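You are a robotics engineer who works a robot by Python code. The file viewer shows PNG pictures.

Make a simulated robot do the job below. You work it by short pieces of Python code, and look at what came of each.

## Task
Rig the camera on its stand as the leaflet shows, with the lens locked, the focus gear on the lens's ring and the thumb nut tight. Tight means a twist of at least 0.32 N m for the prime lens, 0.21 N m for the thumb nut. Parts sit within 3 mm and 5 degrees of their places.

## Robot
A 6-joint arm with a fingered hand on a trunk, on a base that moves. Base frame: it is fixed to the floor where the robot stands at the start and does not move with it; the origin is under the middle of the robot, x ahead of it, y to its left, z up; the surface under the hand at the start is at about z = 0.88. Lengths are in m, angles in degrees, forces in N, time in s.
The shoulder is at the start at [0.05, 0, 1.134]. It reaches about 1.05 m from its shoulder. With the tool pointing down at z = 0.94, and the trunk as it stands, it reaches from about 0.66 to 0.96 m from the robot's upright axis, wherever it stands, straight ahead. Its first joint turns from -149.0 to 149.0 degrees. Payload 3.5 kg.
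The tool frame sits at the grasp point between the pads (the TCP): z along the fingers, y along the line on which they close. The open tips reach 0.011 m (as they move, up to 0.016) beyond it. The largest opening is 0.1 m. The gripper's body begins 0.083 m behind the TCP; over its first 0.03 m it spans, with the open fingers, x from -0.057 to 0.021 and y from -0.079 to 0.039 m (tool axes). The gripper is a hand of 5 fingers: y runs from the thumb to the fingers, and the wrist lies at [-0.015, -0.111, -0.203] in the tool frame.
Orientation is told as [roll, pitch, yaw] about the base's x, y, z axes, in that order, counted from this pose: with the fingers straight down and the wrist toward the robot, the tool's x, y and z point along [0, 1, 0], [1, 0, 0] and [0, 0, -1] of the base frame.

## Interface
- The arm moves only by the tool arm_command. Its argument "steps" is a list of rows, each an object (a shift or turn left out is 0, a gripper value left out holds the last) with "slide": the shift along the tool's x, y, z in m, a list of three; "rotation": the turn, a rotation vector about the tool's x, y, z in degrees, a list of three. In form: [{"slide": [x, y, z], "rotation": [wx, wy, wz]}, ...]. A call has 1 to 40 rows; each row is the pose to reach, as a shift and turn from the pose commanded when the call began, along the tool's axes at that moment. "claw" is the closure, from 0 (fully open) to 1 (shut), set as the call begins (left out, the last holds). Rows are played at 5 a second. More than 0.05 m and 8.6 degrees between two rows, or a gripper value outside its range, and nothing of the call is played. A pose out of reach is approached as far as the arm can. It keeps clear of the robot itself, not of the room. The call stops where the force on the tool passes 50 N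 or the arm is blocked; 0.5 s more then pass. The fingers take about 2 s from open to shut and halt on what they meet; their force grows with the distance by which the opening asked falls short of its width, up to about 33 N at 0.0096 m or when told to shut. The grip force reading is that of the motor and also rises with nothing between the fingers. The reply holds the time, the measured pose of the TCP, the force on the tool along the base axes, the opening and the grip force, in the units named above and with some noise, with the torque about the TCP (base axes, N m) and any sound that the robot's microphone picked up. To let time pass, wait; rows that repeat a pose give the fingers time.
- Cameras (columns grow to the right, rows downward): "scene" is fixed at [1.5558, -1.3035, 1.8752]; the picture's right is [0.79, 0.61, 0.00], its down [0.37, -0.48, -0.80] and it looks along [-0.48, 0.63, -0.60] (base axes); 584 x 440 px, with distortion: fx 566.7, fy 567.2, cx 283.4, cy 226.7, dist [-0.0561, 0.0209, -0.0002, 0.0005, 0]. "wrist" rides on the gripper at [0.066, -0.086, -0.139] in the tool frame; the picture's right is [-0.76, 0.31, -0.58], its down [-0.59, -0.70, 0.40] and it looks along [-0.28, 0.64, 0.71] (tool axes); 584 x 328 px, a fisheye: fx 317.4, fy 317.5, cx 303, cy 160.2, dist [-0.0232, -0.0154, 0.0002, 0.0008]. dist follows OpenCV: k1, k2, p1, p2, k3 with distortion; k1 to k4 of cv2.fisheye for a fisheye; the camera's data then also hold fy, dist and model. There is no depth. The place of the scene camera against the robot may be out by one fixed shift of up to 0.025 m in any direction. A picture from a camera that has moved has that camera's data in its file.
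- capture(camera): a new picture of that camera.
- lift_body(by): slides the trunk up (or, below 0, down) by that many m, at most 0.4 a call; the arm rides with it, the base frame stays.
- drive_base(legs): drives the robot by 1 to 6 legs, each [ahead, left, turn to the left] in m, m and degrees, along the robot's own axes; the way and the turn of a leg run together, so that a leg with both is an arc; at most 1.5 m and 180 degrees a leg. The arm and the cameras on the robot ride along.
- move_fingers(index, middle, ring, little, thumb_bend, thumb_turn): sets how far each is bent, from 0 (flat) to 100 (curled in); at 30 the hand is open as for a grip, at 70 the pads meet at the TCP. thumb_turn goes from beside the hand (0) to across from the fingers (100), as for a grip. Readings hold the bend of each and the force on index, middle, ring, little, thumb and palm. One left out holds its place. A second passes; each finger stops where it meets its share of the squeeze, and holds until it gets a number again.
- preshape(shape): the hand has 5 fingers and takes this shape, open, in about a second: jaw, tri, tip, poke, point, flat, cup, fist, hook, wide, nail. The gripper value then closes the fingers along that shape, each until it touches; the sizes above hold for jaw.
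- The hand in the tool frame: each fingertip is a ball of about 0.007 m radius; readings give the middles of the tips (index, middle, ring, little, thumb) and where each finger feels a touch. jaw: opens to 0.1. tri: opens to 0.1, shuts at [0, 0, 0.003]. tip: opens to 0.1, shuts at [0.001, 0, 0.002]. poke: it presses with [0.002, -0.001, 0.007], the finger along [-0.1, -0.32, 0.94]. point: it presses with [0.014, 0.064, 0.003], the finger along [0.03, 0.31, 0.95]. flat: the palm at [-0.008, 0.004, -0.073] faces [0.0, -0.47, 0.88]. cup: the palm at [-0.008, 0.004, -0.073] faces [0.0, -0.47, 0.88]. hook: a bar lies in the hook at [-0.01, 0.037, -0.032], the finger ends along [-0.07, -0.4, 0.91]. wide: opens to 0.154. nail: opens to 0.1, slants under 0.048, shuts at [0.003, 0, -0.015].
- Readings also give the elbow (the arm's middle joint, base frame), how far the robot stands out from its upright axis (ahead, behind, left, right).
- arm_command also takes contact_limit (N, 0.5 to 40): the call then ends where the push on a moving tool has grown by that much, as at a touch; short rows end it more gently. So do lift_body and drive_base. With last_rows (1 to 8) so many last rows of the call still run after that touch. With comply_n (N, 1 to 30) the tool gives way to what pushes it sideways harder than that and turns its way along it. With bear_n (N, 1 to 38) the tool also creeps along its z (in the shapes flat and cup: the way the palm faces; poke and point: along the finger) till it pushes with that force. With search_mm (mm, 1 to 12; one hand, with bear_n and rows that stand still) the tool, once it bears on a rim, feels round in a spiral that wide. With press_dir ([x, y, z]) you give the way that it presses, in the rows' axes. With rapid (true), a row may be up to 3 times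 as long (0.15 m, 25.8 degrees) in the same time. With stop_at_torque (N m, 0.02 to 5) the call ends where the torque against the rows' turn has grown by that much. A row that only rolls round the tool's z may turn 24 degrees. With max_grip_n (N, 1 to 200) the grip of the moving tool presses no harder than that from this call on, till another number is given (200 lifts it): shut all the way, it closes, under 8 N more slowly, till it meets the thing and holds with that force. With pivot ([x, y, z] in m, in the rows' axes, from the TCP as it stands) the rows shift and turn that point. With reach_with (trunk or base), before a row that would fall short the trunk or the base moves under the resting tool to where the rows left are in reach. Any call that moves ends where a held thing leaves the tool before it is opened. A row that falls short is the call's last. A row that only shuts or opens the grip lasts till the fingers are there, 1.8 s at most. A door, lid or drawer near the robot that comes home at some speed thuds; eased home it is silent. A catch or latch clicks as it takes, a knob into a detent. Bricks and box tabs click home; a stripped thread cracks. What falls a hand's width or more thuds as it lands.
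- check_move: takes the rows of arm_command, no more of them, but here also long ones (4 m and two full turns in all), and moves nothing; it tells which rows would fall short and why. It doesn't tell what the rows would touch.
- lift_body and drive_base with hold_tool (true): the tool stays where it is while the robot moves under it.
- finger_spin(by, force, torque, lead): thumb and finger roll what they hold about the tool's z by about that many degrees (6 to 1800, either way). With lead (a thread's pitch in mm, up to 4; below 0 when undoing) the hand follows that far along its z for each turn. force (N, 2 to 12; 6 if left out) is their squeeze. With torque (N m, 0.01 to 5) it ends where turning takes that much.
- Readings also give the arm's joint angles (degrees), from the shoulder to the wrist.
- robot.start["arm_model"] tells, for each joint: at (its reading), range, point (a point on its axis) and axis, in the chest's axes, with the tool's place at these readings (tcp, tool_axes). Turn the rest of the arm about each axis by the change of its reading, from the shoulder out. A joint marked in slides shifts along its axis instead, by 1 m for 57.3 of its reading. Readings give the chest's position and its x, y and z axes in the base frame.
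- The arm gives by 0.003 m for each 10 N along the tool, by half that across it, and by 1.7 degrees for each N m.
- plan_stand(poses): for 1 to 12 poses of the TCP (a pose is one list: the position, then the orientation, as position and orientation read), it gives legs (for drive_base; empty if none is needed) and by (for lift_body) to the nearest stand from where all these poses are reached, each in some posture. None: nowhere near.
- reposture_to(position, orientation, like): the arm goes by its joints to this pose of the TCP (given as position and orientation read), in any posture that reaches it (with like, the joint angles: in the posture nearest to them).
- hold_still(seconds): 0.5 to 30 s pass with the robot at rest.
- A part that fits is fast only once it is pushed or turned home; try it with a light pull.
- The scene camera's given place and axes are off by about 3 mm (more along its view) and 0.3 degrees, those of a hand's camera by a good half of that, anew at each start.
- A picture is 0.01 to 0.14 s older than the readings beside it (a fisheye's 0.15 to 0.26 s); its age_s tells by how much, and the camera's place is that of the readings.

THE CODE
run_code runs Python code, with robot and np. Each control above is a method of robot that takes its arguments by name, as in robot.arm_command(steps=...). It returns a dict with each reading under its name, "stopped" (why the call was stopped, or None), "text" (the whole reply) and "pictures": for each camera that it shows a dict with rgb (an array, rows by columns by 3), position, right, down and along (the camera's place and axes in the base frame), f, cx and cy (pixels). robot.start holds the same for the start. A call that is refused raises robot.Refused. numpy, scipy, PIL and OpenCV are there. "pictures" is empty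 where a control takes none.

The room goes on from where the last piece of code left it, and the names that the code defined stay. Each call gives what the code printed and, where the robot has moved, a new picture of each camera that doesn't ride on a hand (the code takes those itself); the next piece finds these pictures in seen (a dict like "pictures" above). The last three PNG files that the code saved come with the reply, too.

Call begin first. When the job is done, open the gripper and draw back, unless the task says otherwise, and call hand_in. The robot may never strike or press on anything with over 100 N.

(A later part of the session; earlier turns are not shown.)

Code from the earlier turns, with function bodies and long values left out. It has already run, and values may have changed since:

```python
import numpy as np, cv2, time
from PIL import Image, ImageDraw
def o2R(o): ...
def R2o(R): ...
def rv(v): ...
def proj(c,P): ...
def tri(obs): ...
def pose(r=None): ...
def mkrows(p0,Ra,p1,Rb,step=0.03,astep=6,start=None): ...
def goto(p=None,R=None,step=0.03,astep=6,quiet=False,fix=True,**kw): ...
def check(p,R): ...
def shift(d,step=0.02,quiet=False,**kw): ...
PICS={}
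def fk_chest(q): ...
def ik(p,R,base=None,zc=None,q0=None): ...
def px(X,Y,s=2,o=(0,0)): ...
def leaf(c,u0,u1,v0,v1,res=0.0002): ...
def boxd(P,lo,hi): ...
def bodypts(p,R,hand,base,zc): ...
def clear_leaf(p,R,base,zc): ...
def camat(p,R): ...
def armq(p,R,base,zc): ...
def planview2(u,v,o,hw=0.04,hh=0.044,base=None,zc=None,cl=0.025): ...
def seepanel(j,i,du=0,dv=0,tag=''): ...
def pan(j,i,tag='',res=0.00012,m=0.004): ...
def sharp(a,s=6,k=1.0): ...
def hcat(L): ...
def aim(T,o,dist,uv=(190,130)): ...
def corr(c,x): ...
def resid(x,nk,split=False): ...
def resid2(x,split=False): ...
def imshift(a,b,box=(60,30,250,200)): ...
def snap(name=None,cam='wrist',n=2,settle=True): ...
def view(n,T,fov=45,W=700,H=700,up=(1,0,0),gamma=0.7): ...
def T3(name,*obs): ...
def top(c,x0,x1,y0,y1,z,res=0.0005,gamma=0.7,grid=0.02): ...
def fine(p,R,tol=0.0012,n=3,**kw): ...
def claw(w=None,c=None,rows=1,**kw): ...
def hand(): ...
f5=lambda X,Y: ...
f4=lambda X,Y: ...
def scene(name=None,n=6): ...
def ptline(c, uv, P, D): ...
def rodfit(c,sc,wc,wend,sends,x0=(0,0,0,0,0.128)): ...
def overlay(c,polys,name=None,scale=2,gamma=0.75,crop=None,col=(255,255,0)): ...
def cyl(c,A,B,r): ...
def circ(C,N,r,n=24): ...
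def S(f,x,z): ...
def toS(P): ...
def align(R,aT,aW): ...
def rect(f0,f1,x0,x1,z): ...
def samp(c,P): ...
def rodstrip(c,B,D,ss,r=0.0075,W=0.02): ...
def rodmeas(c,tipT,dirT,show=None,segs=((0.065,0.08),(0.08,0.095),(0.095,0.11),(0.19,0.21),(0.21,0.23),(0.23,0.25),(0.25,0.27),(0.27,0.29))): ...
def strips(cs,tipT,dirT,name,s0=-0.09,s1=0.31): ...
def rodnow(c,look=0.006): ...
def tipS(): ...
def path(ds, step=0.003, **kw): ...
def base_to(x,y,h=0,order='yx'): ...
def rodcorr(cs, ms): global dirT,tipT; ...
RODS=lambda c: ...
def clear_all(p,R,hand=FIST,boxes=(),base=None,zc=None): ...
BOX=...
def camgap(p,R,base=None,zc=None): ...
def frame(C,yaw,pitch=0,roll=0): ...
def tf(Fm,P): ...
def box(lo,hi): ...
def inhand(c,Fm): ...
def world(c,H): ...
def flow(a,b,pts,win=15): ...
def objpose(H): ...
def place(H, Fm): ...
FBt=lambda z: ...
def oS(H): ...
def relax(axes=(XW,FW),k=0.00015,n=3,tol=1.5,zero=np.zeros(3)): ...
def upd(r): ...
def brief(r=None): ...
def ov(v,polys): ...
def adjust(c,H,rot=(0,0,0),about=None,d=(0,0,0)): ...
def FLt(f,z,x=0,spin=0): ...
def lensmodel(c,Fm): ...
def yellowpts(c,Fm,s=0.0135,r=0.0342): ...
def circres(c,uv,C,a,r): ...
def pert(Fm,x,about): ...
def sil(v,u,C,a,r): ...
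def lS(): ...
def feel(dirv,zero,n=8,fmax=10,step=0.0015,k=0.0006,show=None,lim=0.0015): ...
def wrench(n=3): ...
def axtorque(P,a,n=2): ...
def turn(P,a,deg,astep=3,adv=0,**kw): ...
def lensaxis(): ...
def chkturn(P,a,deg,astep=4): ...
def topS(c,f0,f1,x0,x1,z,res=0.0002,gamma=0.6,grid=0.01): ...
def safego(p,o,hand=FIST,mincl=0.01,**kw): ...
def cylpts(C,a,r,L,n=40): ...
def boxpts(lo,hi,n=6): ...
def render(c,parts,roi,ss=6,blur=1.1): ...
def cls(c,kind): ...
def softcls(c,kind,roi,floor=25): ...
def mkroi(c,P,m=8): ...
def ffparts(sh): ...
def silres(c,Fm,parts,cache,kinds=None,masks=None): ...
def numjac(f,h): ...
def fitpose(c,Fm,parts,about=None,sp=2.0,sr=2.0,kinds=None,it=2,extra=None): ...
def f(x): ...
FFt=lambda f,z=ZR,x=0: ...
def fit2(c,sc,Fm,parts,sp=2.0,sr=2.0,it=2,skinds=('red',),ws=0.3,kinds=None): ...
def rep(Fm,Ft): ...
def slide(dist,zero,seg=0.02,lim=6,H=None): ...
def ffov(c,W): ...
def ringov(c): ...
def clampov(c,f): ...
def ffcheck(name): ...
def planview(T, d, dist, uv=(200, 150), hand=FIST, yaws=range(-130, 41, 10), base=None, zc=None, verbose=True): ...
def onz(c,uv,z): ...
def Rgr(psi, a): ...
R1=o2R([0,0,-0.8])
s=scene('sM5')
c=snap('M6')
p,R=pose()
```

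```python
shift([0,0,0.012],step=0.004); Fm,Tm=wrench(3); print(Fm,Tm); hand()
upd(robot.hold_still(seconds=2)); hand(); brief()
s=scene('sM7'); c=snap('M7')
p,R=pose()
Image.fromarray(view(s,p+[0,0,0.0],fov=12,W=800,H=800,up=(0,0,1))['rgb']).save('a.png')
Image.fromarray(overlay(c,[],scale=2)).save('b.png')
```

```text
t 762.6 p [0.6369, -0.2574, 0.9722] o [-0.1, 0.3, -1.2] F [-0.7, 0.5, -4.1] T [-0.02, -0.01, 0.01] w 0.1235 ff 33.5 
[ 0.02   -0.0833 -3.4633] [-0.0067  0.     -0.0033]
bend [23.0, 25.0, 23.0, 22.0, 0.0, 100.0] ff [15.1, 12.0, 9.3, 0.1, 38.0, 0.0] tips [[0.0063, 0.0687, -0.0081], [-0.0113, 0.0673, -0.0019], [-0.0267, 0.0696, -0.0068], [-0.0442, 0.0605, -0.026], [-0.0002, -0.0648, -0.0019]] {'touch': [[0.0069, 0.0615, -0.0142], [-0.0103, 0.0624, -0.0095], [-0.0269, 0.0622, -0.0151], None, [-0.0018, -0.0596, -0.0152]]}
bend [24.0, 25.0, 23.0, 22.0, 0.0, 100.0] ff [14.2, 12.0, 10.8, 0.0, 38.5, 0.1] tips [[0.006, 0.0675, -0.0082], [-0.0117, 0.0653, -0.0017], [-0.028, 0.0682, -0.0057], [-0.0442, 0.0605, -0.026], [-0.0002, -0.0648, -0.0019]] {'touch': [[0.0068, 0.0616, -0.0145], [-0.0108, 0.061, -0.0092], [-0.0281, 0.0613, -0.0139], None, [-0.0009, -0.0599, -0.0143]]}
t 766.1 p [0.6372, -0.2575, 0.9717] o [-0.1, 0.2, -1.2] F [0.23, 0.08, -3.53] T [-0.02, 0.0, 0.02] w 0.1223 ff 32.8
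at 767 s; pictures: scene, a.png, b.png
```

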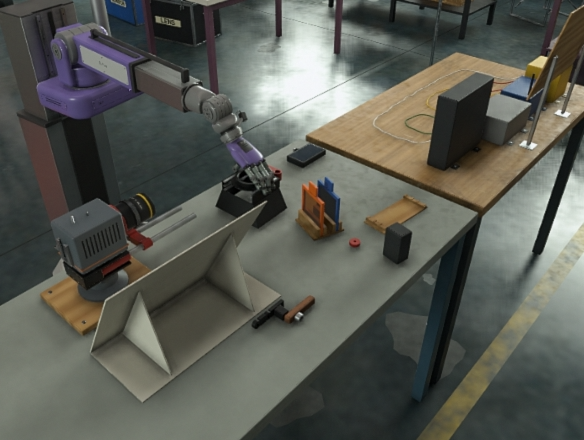

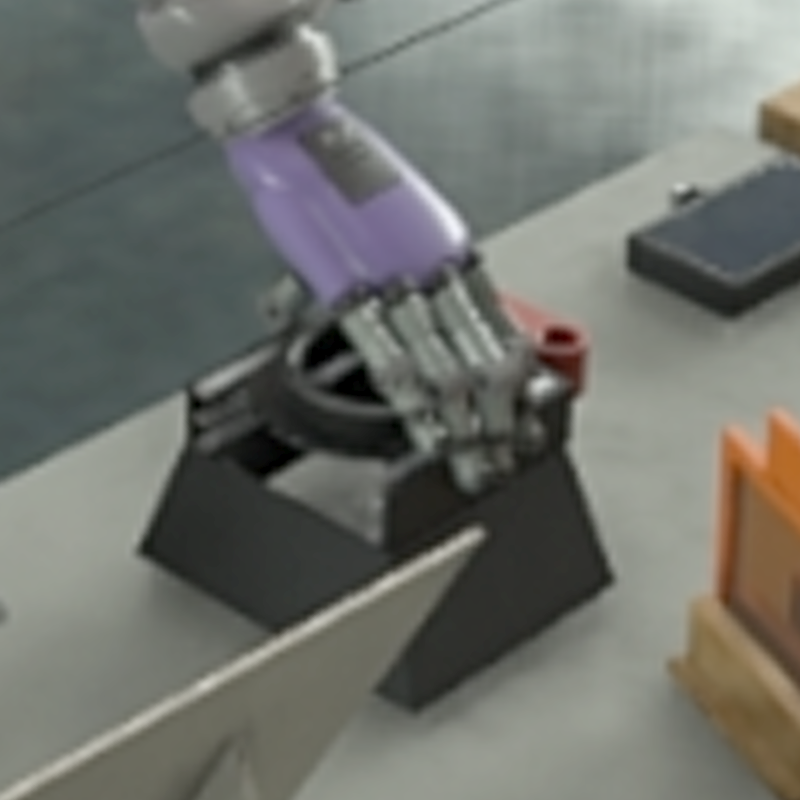

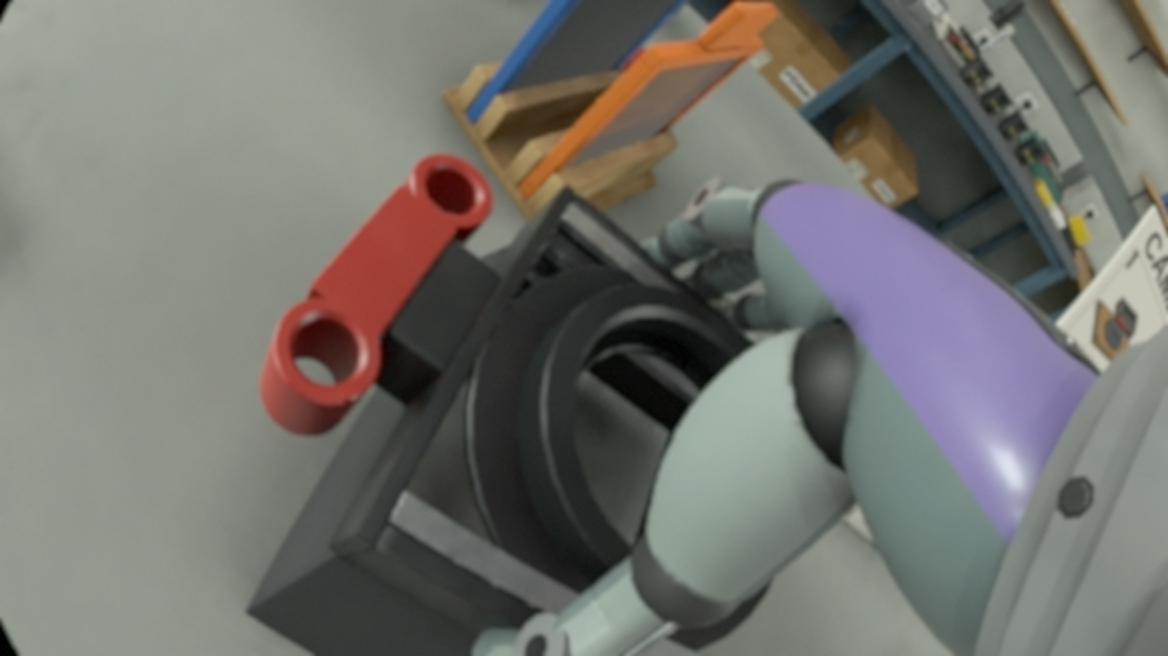

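```python
print(ik([0.59,-0.2,0.985],o2R([0,0,-121])))
goto([0.59,-0.2,0.985],R1,step=0.012,contact_limit=8)
goto([0.59,-0.2,0.985],[0,0,-60],astep=4); hand()
goto([0.59,-0.2,0.985],[0,0,-121],astep=4); hand()
fine([0.59,-0.2,0.975],[0,0,-121])
s=scene('sM8'); c=snap('M8')
Image.fromarray(overlay(c,[],scale=2)).save('b.png')
```

```text
(array([  -7.2,   88.6,    0. ,   18.2,  -29.7, -111.6,  124.7]), True)
t 770.1 p [0.5913, -0.1996, 0.9869] o [-0.1, 0.3, -0.8] F [0.1, -0.1, -3.4] T [-0.04, -0.04, -0.01] w 0.1222 ff 32.7 
t 773.4 p [0.5884, -0.1982, 0.9833] o [-0.1, -0.1, -59.8] F [0.9, -0.8, -3.9] T [-0.04, 0.06, 0.0] w 0.123 ff 32.8 
bend [24.0, 25.0, 24.0, 22.0, 0.0, 100.0] ff [13.1, 10.8, 11.7, 0.1, 36.6, 0.0] tips [[0.006, 0.0675, -0.0082], [-0.0117, 0.0653, -0.0017], [-0.0284, 0.0672, -0.0065], [-0.0442, 0.0605, -0.026], [0.0003, -0.0658, -0.002]] {'touch': [[0.0066, 0.061, -0.0134], [-0.0112, 0.0611, -0.0091], [-0.0278, 0.0611, -0.0136], None, [-0.0013, -0.0612, -0.0156]]}
t 777.1 p [0.5895, -0.2004, 0.985] o [-0.1, 0.1, -121.1] F [-0.5, 0.2, -4.1] T [0.03, 0.03, 0.0] w 0.1223 ff 33.2 
bend [24.0, 25.0, 24.0, 22.0, 0.0, 100.0] ff [11.5, 11.0, 12.1, 0.0, 35.5, 0.0] tips [[0.006, 0.0675, -0.0082], [-0.0117, 0.0653, -0.0017], [-0.0284, 0.0672, -0.0065], [-0.0442, 0.0605, -0.026], [0.0003, -0.0658, -0.002]] {'touch': [[0.0069, 0.0609, -0.0146], [-0.0114, 0.0607, -0.0089], [-0.0289, 0.0608, -0.0131], None, [-0.0016, -0.0611, -0.0155]]}
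t 779.0 p [0.5889, -0.1993, 0.9743] o [-0.2, 0.4, -121.0] F [0.7, -0.6, -3.8] T [0.01, 0.0, 0.01] w 0.1223 ff 32.8
at 779 s; pictures: scene, b.png
```

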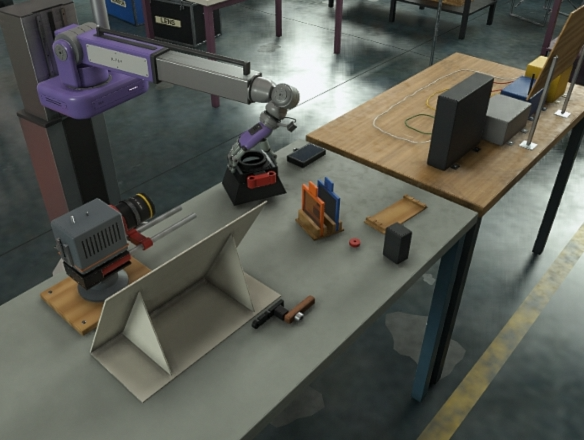

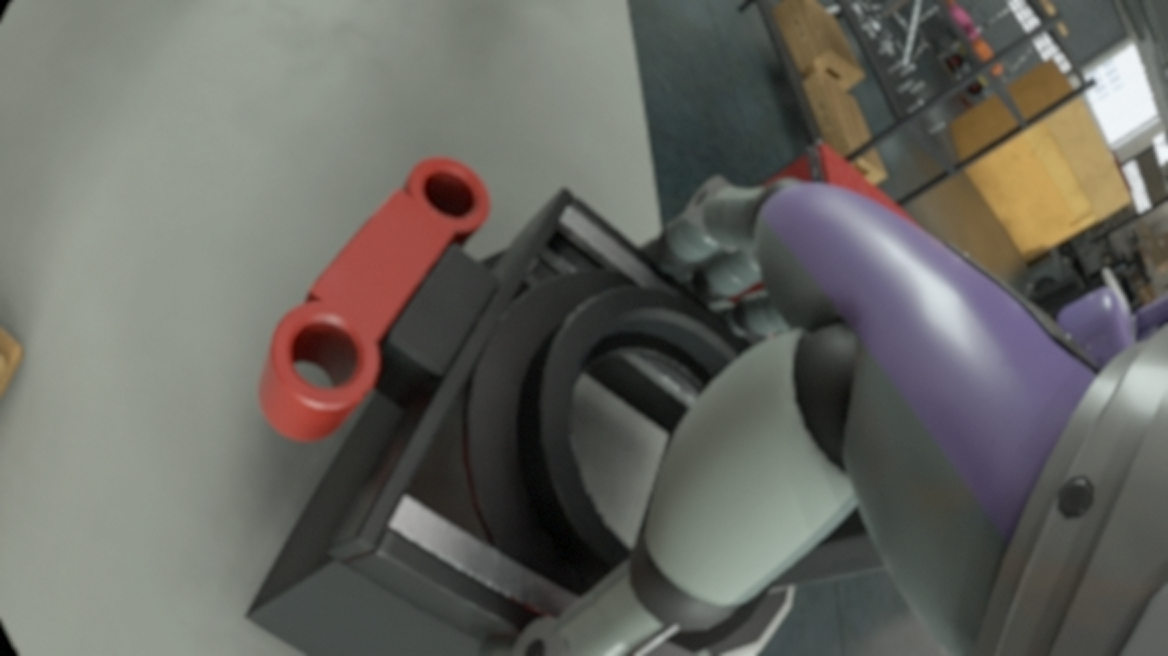

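```python
r=shift([0,0,-0.016],step=0.003,contact_limit=4); upd(robot.hold_still(seconds=0.5)); brief()
PM2=pose()
claw(c=1,rows=2,max_grip_n=6)
claw(c=0.14,rows=3); hand()
shift([0,0,0.03],step=0.006,contact_limit=4)
shift([0,0,0.07],step=0.02); claw(c=0.14,max_grip_n=200)
c=snap('M9',n=3)
Image.fromarray(overlay(c,[],scale=2)).save('b.png')
Image.fromarray(top(c,0.48,0.72,-0.32,-0.08,0.977,res=0.00025,gamma=0.5,grid=0.02)).save('a.png')
```

```text
t 781.3 p [0.5905, -0.1982, 0.9652] o [-0.1, 0.1, -121.0] F [0.3, 0.6, -2.5] T [-0.05, 0.05, 0.01] w 0.1225 ff 32.7 STOP:stopped in row 6: the force on the tool changed by as much as was asked; the commanded pose now lies
t 781.8 p [0.5889, -0.1999, 0.9638] o [0.0, 0.2, -121.0] F [0.03, 0.17, -2.49] T [-0.09, 0.08, 0.05] w 0.1225 ff 32.8 
t 782.7 p [0.5889, -0.1997, 0.964] o [-0.1, 0.2, -121.0] F [0.11, -0.05, -1.86] T [-0.1, 0.06, 0.0] w 0.1218 ff 7.5 
t 784.2 p [0.59, -0.2001, 0.963] o [0.1, 0.4, -121.0] F [0.34, 0.55, -0.13] T [0.01, 0.01, 0.01] w 0.1312 ff 0.1 
bend [20.0, 21.0, 19.0, 10.0, 0.0, 100.0] ff [0.0, 0.0, 0.1, 0.1, 0.1, 0.0] tips [[0.0063, 0.0701, -0.0112], [-0.011, 0.0734, -0.0062], [-0.028, 0.0727, -0.0116], [-0.0438, 0.0674, -0.0324], [0.0007, -0.0735, -0.0035]] {}
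t 785.8 p [0.5888, -0.1984, 0.9937] o [0.1, 0.4, -121.0] F [0.8, 0.4, 0.6] T [-0.05, 0.0, 0.01] w 0.1316 ff 0.1 
   >> 787.1 {'out of reach, approached as far as the arm can': 'row 4 (row 4: joint 5 at its end (1 is at the shoulder); short by 0.01 m and 1.0 degrees)'}
t 787.1 p [0.5927, -0.199, 1.0545] o [0.2, 0.8, -120.4] F [-0.4, -0.3, -0.8] T [0.02, -0.02, -0.01] w 0.1316 ff 0.0 
t 787.3 p [0.5925, -0.1989, 1.0545] o [0.2, 0.8, -120.4] F [0.13, -0.02, 0.25] T [0.0, -0.05, -0.01] w 0.1316 ff 0.1
at 788 s; pictures: scene, b.png, a.png
```

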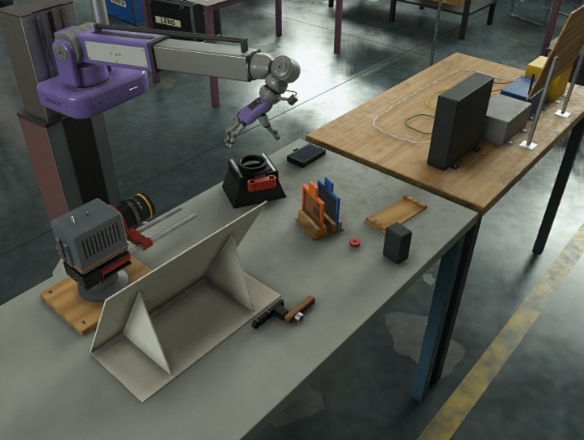

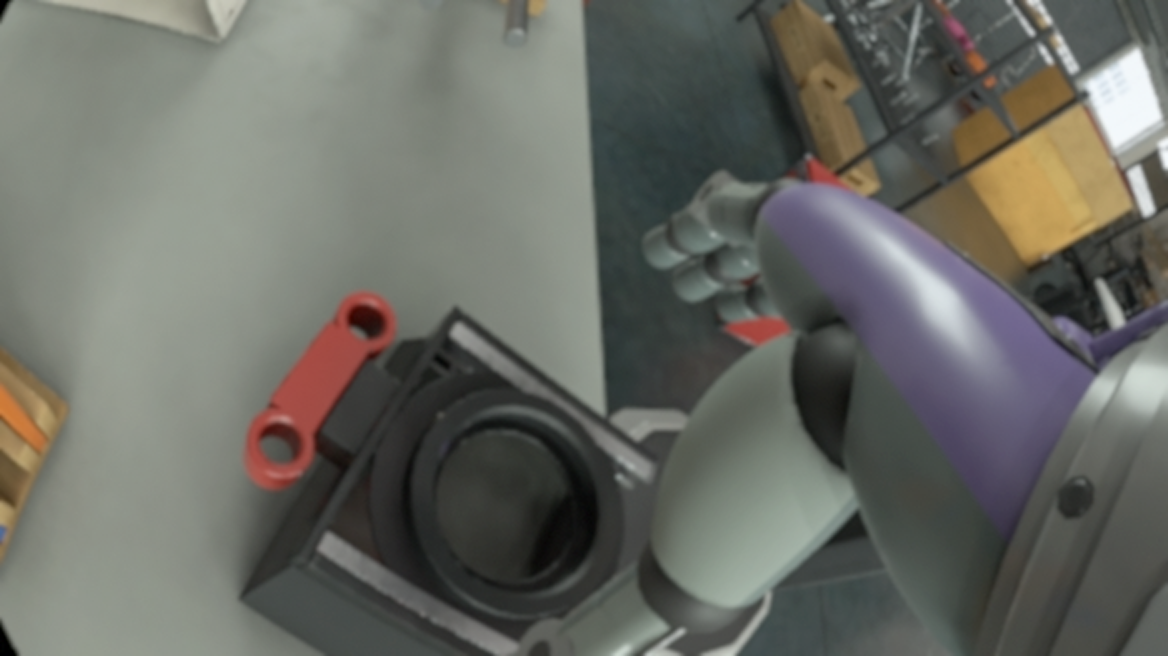

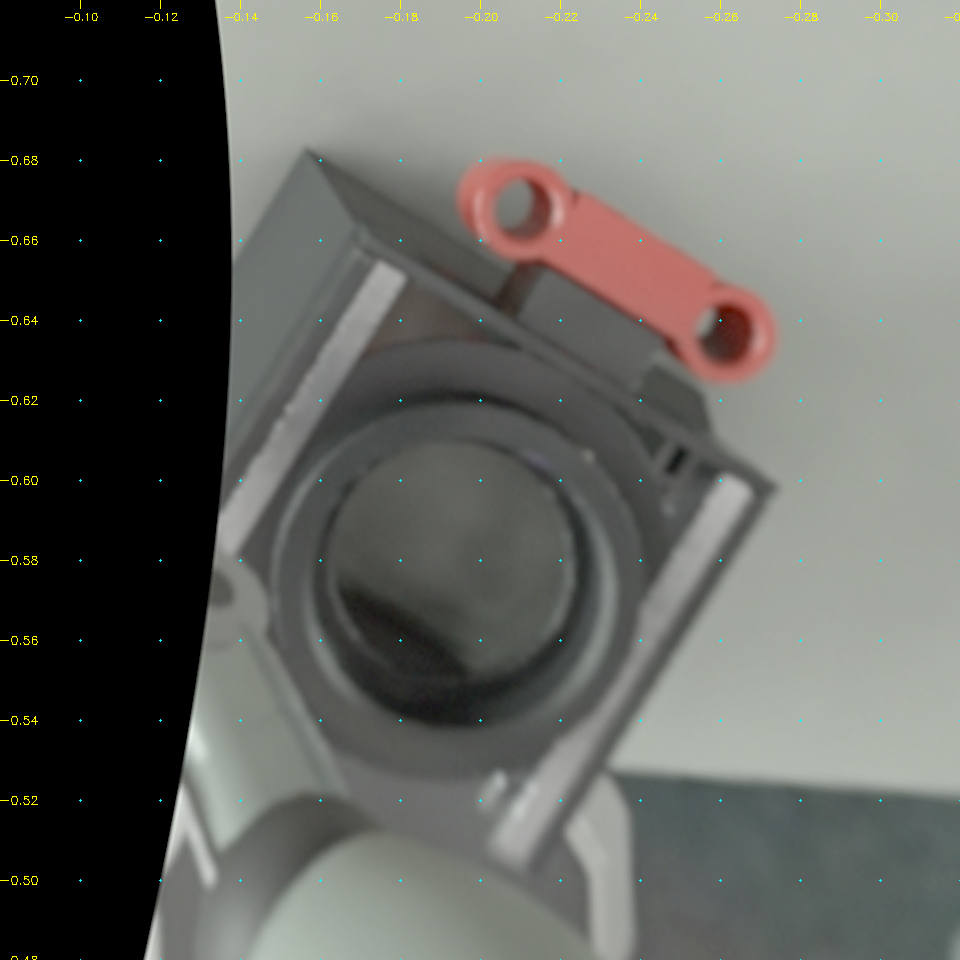

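```python
def MBframe(C,ang): # hood down; ang = heading of the slot direction
    Z=np.array([np.cos(np.radians(ang)),np.sin(np.radians(ang)),0]); Y=np.array([0,0,-1.]); return (np.array(C,float),np.c_[np.cross(Y,Z),Y,Z])
def mbmodel(c,Fm):
    C,R=Fm; Y=R[:,1]; out=[tf(Fm,P) for P in box([-0.0602,0,-0.059],[0.0602,0.030,0.055])]
    out+=[circ(tf(Fm,[0,-0.010,0]),Y,0.043,48),circ(tf(Fm,[0,-0.010,0]),Y,0.0355,48)]
    for sx in(1,-1): out+=cyl(c,tf(Fm,[sx*0.03,0.0025,-0.0853]),tf(Fm,[sx*0.03,0.0275,-0.0853]),0.012)+[circ(tf(Fm,[sx*0.03,0.0025,-0.0853]),Y,0.007)]
    out+=[tf(Fm,[[-0.084,0.095,-0.063],[0.084,0.095,-0.063],[0.084,0.095,0.063],[-0.084,0.095,0.063],[-0.084,0.095,-0.063]])]
    return out
FM=MBframe([0.5798,-0.1925,0.977],148.8)
BOX['matte']=([0.47,-0.30,0.8],[0.69,-0.085,0.99])
Rrel=lambda a: rv([90-a,0,0]).T@np.eye(3)
def Rmb(Fm,a): return Fm[1]@rv([a,0,0])@o2R([0,0,0])   # a=0: from the slot side, a=90: from the ring side
RG=Rmb(FM,50); PG=tf(FM,[0,0.024,0.025]); print(PG,R2o(RG),ik(PG,RG),camgap(PG,RG))
Image.fromarray(overlay(PICS['M9'],mbmodel(PICS['M9'],FM),scale=2)).save('a.png')
goto([0.58,-0.19,1.07],[0,0,-90]); goto([0.58,-0.19,1.09],[0,0,0])
print(check(PG+[0,0,0.11],RG))
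goto(PG+[0,0,0.11],RG)
c=snap('M10',n=3)
Image.fromarray(overlay(c,mbmodel(c,FM),scale=2)).save('b.png')
```

```text
[ 0.5584 -0.1795  0.953 ] [-40.   -0.   58.8] (array([  0.8,  80.9,   0. ,   4.6,  25.7, -32.6, -87.3]), True) 96.0
t 789.4 p [0.5775, -0.1925, 1.0693] o [-0.1, -0.2, -90.1] F [1.0, -0.3, -0.2] T [0.04, 0.01, 0.03] w 0.1316 ff 0.2 
t 793.3 p [0.581, -0.1899, 1.09] o [-0.1, -0.4, -0.1] F [-0.3, 0.5, -0.7] T [0.02, 0.01, -0.01] w 0.1316 ff 0.2 
every row is in reach
fingertips at the last pose, as now bent (base frame): [[0.583, -0.112, 1.068], [0.598, -0.119, 1.075], [0.607, -0.123, 1.09], [0.603, -0.128, 1.116], [0.516, -0.241, 1.067]]
None
t 796.0 p [0.5571, -0.1799, 1.0637] o [-39.9, 0.2, 58.8] F [0.2, -0.4, -1.0] T [-0.02, 0.03, -0.03] w 0.1316 ff 0.0
at 797 s; pictures: scene, a.png, b.png
```

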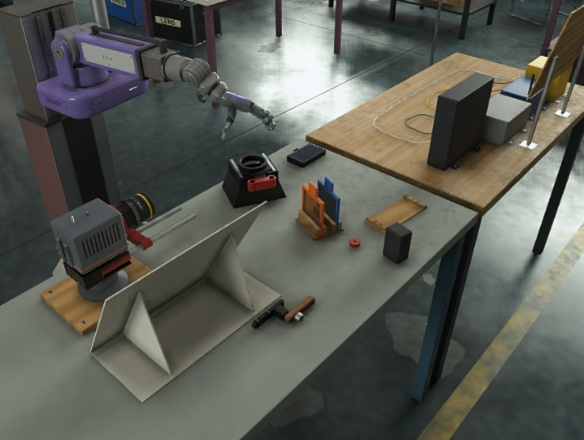

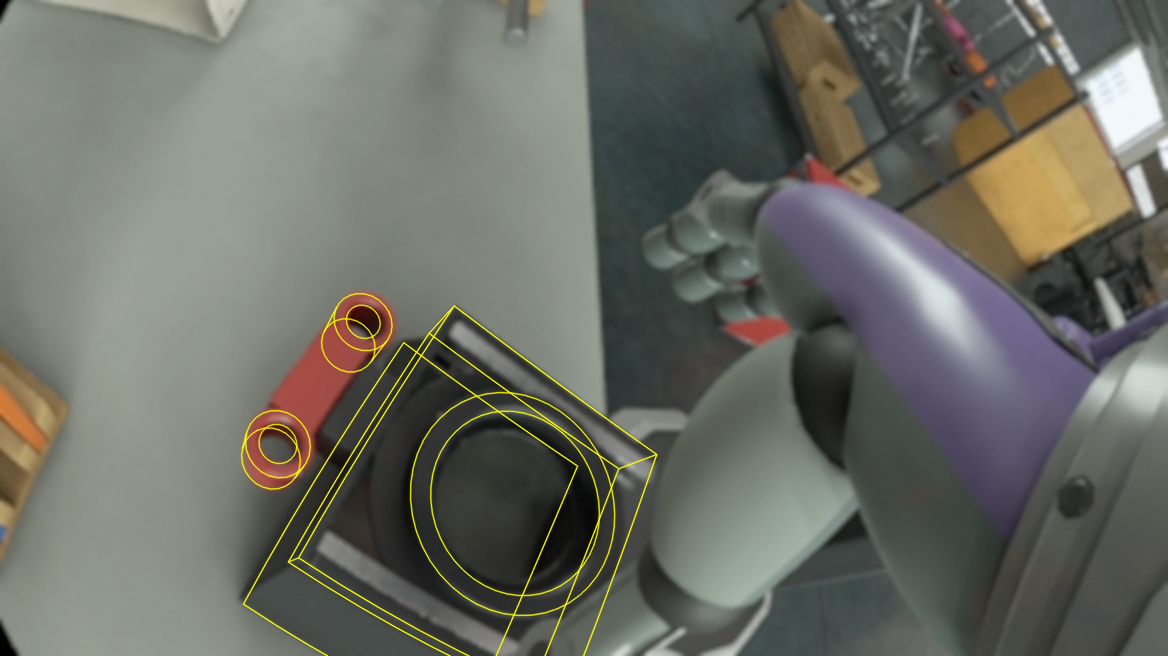

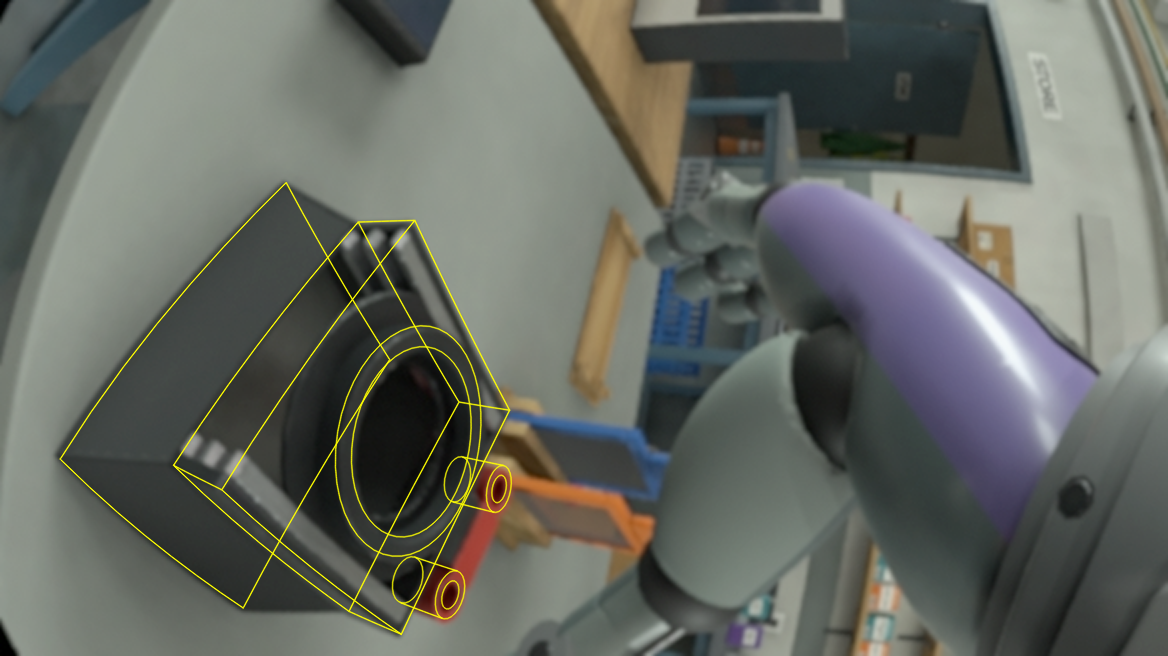

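```python
claw(c=0.16,rows=2)
fine(PG+[0,0,0.05],RG)
c=snap('M11',n=3)
Image.fromarray(overlay(c,mbmodel(c,FM),scale=2)).save('a.png')
r=goto(PG,RG,step=0.005,contact_limit=4); hand()
p,R=pose(); print(FM[1].T@(p-FM[0]))
s=scene('sM12'); c=snap('M12')
Image.fromarray(view(s,p+[0,0,0.02],fov=12,W=800,H=800,up=(0,0,1))['rgb']).save('b.png')
Image.fromarray(overlay(c,[],scale=2)).save('c.png')
```

```text
t 797.3 p [0.5572, -0.1801, 1.0637] o [-39.7, 0.2, 58.7] F [-0.05, -0.33, -0.07] T [0.01, 0.02, -0.01] w 0.13 ff 0.0 
t 799.6 p [0.5578, -0.1798, 1.0019] o [-40.1, 0.2, 58.9] F [-0.3, 0.6, -0.4] T [-0.03, 0.03, 0.01] w 0.1299 ff 0.1 
t 802.6 p [0.5585, -0.178, 0.9632] o [-40.1, 0.2, 58.9] F [0.4, 0.2, 3.2] T [0.04, 0.04, 0.02] w 0.1298 ff 0.1 STOP:stopped in row 10: the force on the tool changed by as much as was asked; the commanded pose now lie
bend [20.0, 21.0, 20.0, 12.0, 0.0, 100.0] ff [2.8, 0.0, 0.1, 0.0, 2.6, 0.0] tips [[0.0061, 0.0725, -0.0098], [-0.0109, 0.0713, -0.005], [-0.0276, 0.072, -0.009], [-0.0445, 0.0671, -0.0303], [-0.0002, -0.0739, -0.0047]] {'touch': [[0.0098, 0.0598, -0.0254], None, None, None, [0.0003, -0.0626, -0.0169]]}
[0.0014 0.0138 0.0257]
at 803 s; pictures: scene, a.png, b.png, c.png
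```

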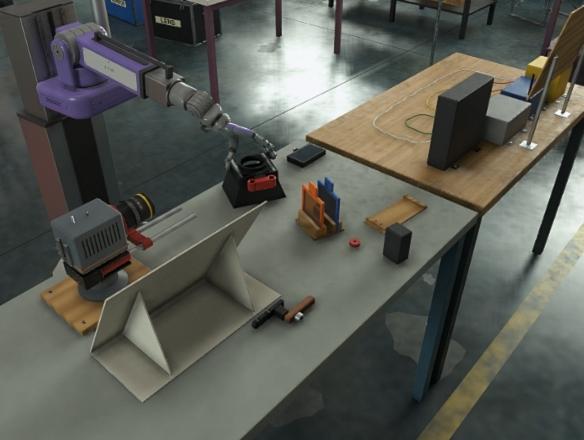

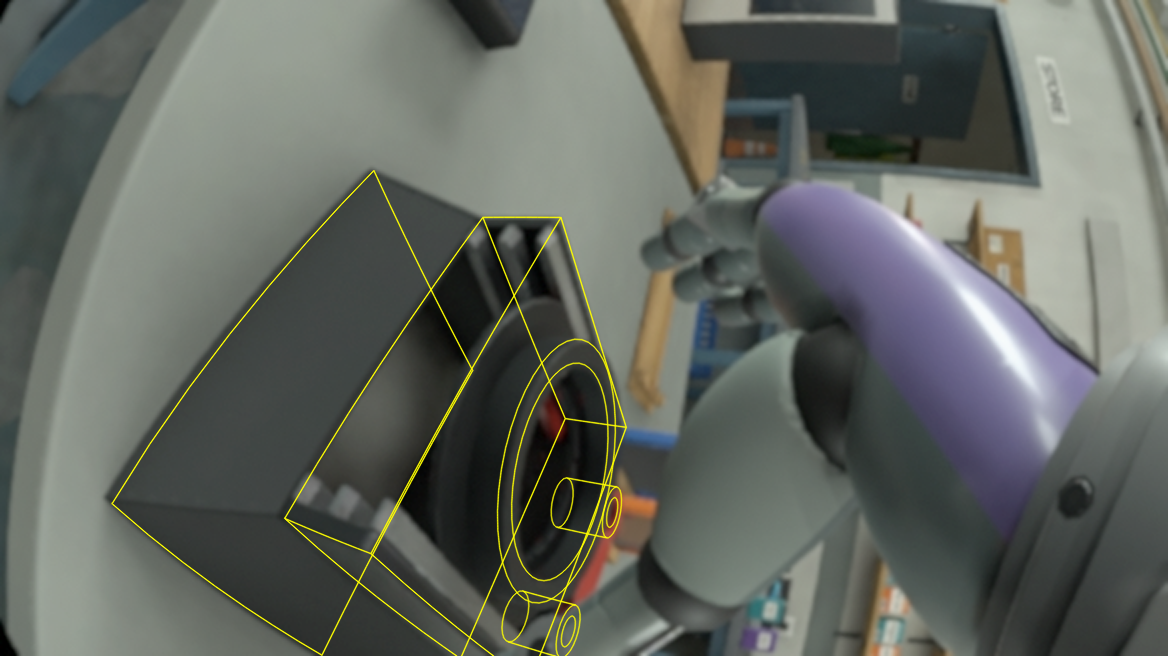

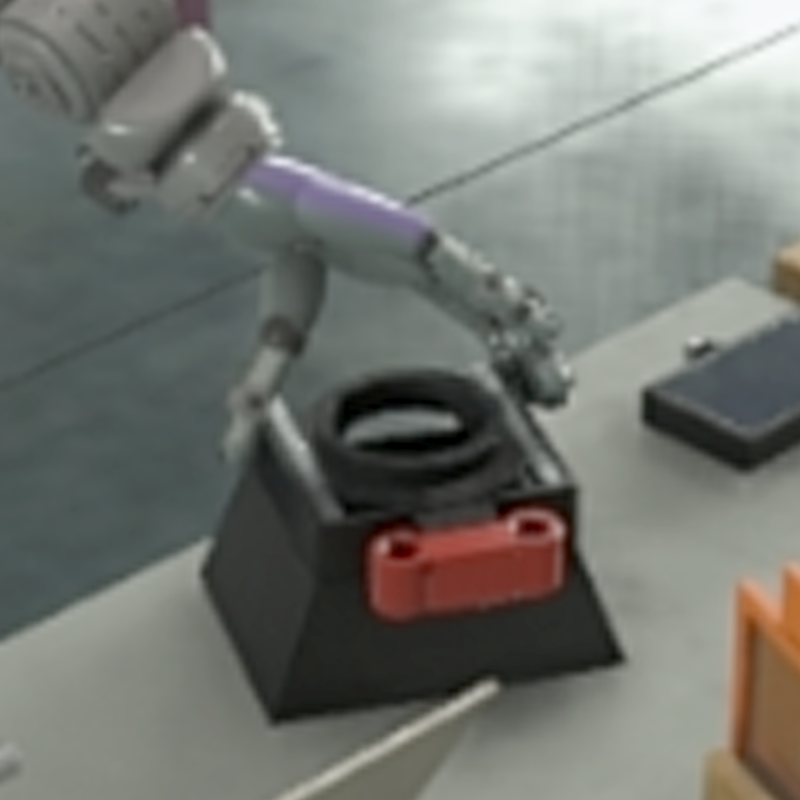

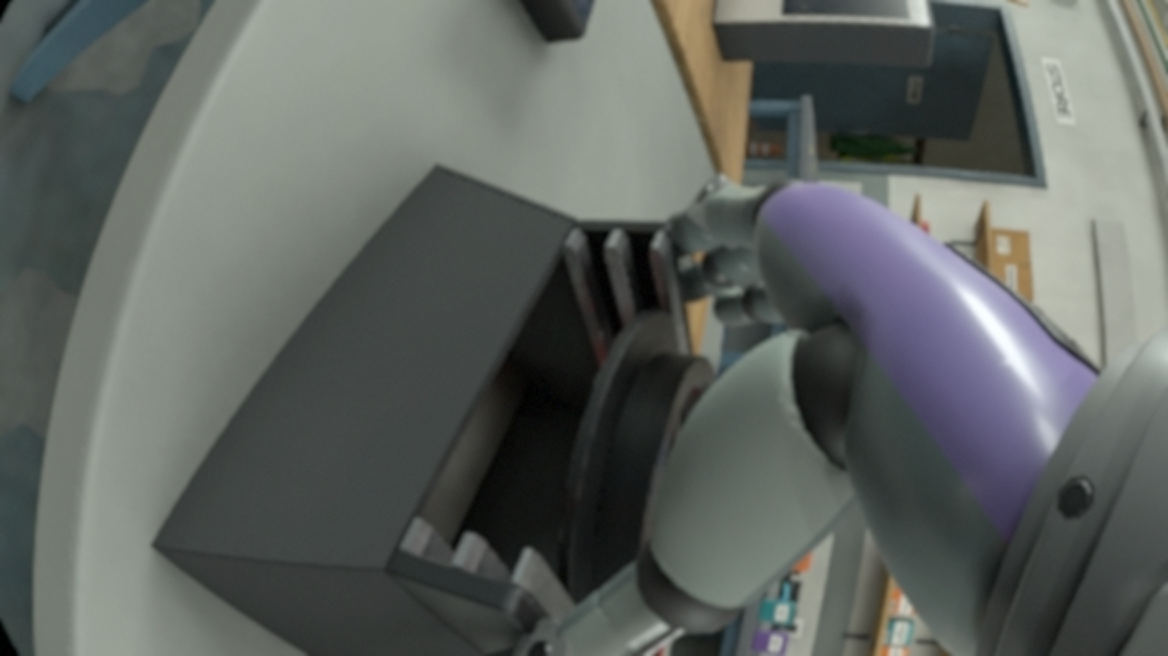

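```python
claw(c=0.195,rows=3); hand()
r=goto(PG,RG,step=0.003,contact_limit=7); upd(robot.hold_still(seconds=0.5)); brief(); hand()
p,R=pose(); print(FM[1].T@(p-FM[0]))
s=scene('sM12'); c=snap('M12')
Image.fromarray(view(s,p+[0,0,0.02],fov=12,W=800,H=800,up=(0,0,1))['rgb']).save('b.png')
Image.fromarray(overlay(c,mbmodel(c,FM),scale=2)).save('c.png')
```

```text
t 804.4 p [0.5599, -0.1768, 0.9645] o [-39.9, -0.1, 58.6] F [-0.68, -1.26, 2.67] T [0.06, 0.05, 0.04] w 0.1248 ff 4.5 
bend [20.0, 24.0, 25.0, 22.0, 0.0, 100.0] ff [7.5, 0.0, 0.0, 0.0, 8.1, 0.0] tips [[0.0061, 0.0725, -0.0098], [-0.0103, 0.0686, -0.0043], [-0.0285, 0.0647, -0.0041], [-0.0424, 0.0606, -0.0259], [-0.0013, -0.0682, -0.0034]] {'touch': [[0.009, 0.0607, -0.0238], None, None, None, [-0.0009, -0.0622, -0.0155]]}
t 805.6 p [0.5596, -0.1769, 0.9642] o [-39.9, -0.1, 58.6] F [0.5, 2.2, 4.9] T [0.1, 0.03, 0.01] w 0.1256 ff 5.9 STOP:stopped in row 3: the force on the tool changed by as much as was asked; the commanded pose now lies
t 806.1 p [0.5596, -0.1769, 0.9642] o [-39.9, -0.1, 58.6] F [0.61, 1.64, 4.15] T [0.13, -0.01, -0.03] w 0.126 ff 5.7 
bend [20.0, 23.0, 25.0, 22.0, 0.0, 100.0] ff [8.0, 0.0, 0.0, 0.1, 5.9, 0.1] tips [[0.005, 0.0735, -0.0102], [-0.0113, 0.0693, -0.0051], [-0.0285, 0.0647, -0.0041], [-0.0424, 0.0606, -0.0259], [-0.0003, -0.0704, -0.0036]] {'touch': [[0.0088, 0.0594, -0.0237], None, None, None, [-0.0011, -0.0623, -0.0168]]}
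[0.0029 0.0128 0.0254]
at 807 s; pictures: scene, b.png, c.png
```

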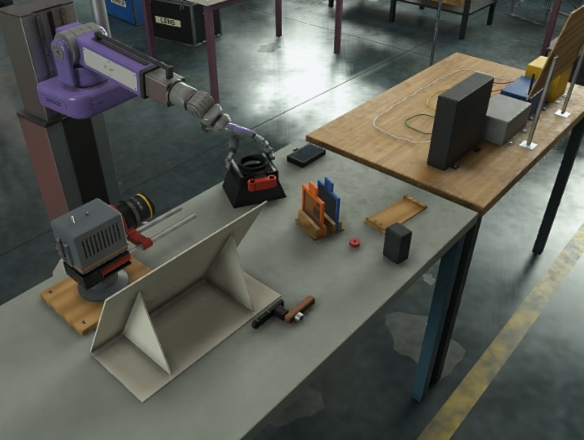

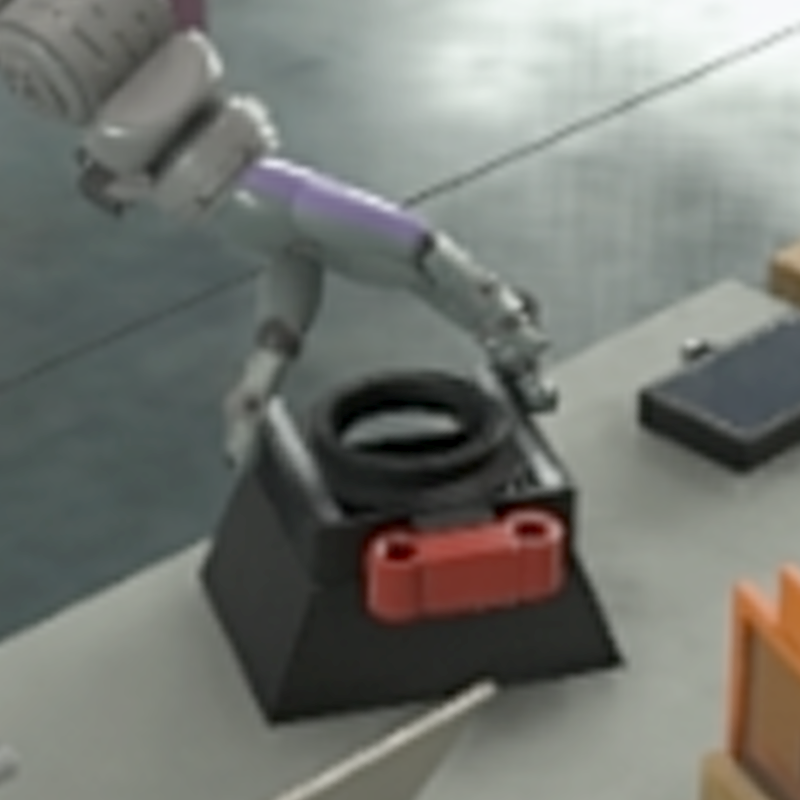

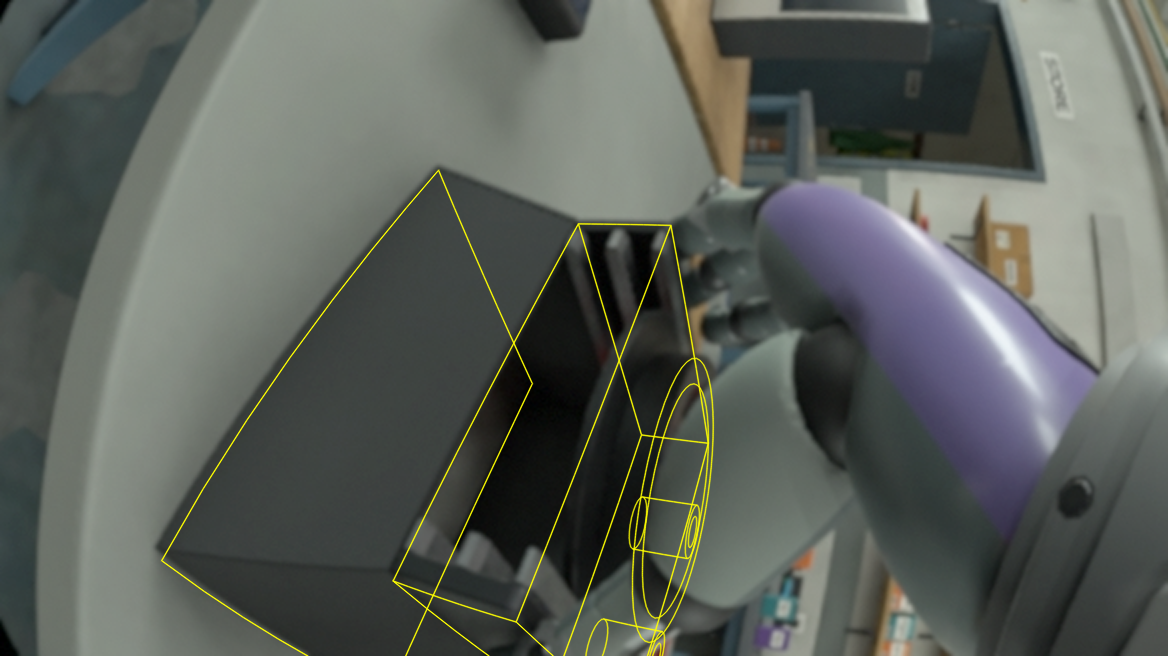

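```python
claw(c=0.15,rows=2)
shift([0,0,0.025],step=0.006)
RG=Rmb(FM,45); PG=tf(FM,[-0.0005,0.026,0.0425]); 
fine(PG+[0,0,0.035],RG)
claw(c=0.165,rows=2)
c=snap('M13',n=3)
Image.fromarray(overlay(c,mbmodel(c,FM),scale=2)).save('a.png')
r=goto(PG,RG,step=0.004,contact_limit=5); hand()
p,R=pose(); print(FM[1].T@(p-FM[0]))
s=scene('sM12'); c=snap('M12')
Image.fromarray(view(s,p+[0,0,0.02],fov=12,W=800,H=800,up=(0,0,1))['rgb']).save('b.png')
Image.fromarray(overlay(c,[],scale=2)).save('c.png')
```

```text
t 808.5 p [0.5579, -0.1781, 0.9648] o [-39.7, -0.1, 58.5] F [0.23, -0.64, 0.58] T [-0.04, 0.01, -0.08] w 0.1321 ff 0.0 
t 809.8 p [0.5587, -0.178, 0.9896] o [-39.7, -0.1, 58.5] F [0.3, 0.4, -0.2] T [0.02, -0.02, -0.01] w 0.131 ff 0.0 
t 811.7 p [0.5436, -0.1708, 0.9859] o [-45.1, 0.0, 58.8] F [0.6, -0.5, 0.6] T [-0.02, 0.03, 0.0] w 0.131 ff 0.1 
t 812.5 p [0.5435, -0.1708, 0.986] o [-45.1, 0.0, 58.8] F [0.03, 0.07, -0.04] T [0.04, -0.02, -0.02] w 0.1296 ff 0.0 
t 815.2 p [0.5451, -0.1712, 0.9617] o [-45.2, 0.1, 58.9] F [0.2, 1.1, 2.4] T [-0.15, 0.12, 0.02] w 0.1282 ff 0.0 STOP:stopped in row 8: the force on the tool changed by as much as was asked; the commanded pose now lies
bend [21.0, 22.0, 20.0, 12.0, 0.0, 100.0] ff [2.7, 0.0, 0.0, 0.0, 3.2, 0.1] tips [[0.0064, 0.0712, -0.0087], [-0.0106, 0.0708, -0.0047], [-0.0281, 0.0724, -0.0087], [-0.0441, 0.0666, -0.0312], [-0.0005, -0.0729, -0.0032]] {'touch': [[0.0062, 0.0624, -0.0164], None, None, None, [0.0006, -0.0595, -0.0228]]}
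[0.0002 0.0153 0.0407]
at 816 s; pictures: scene, a.png, b.png, c.png
```

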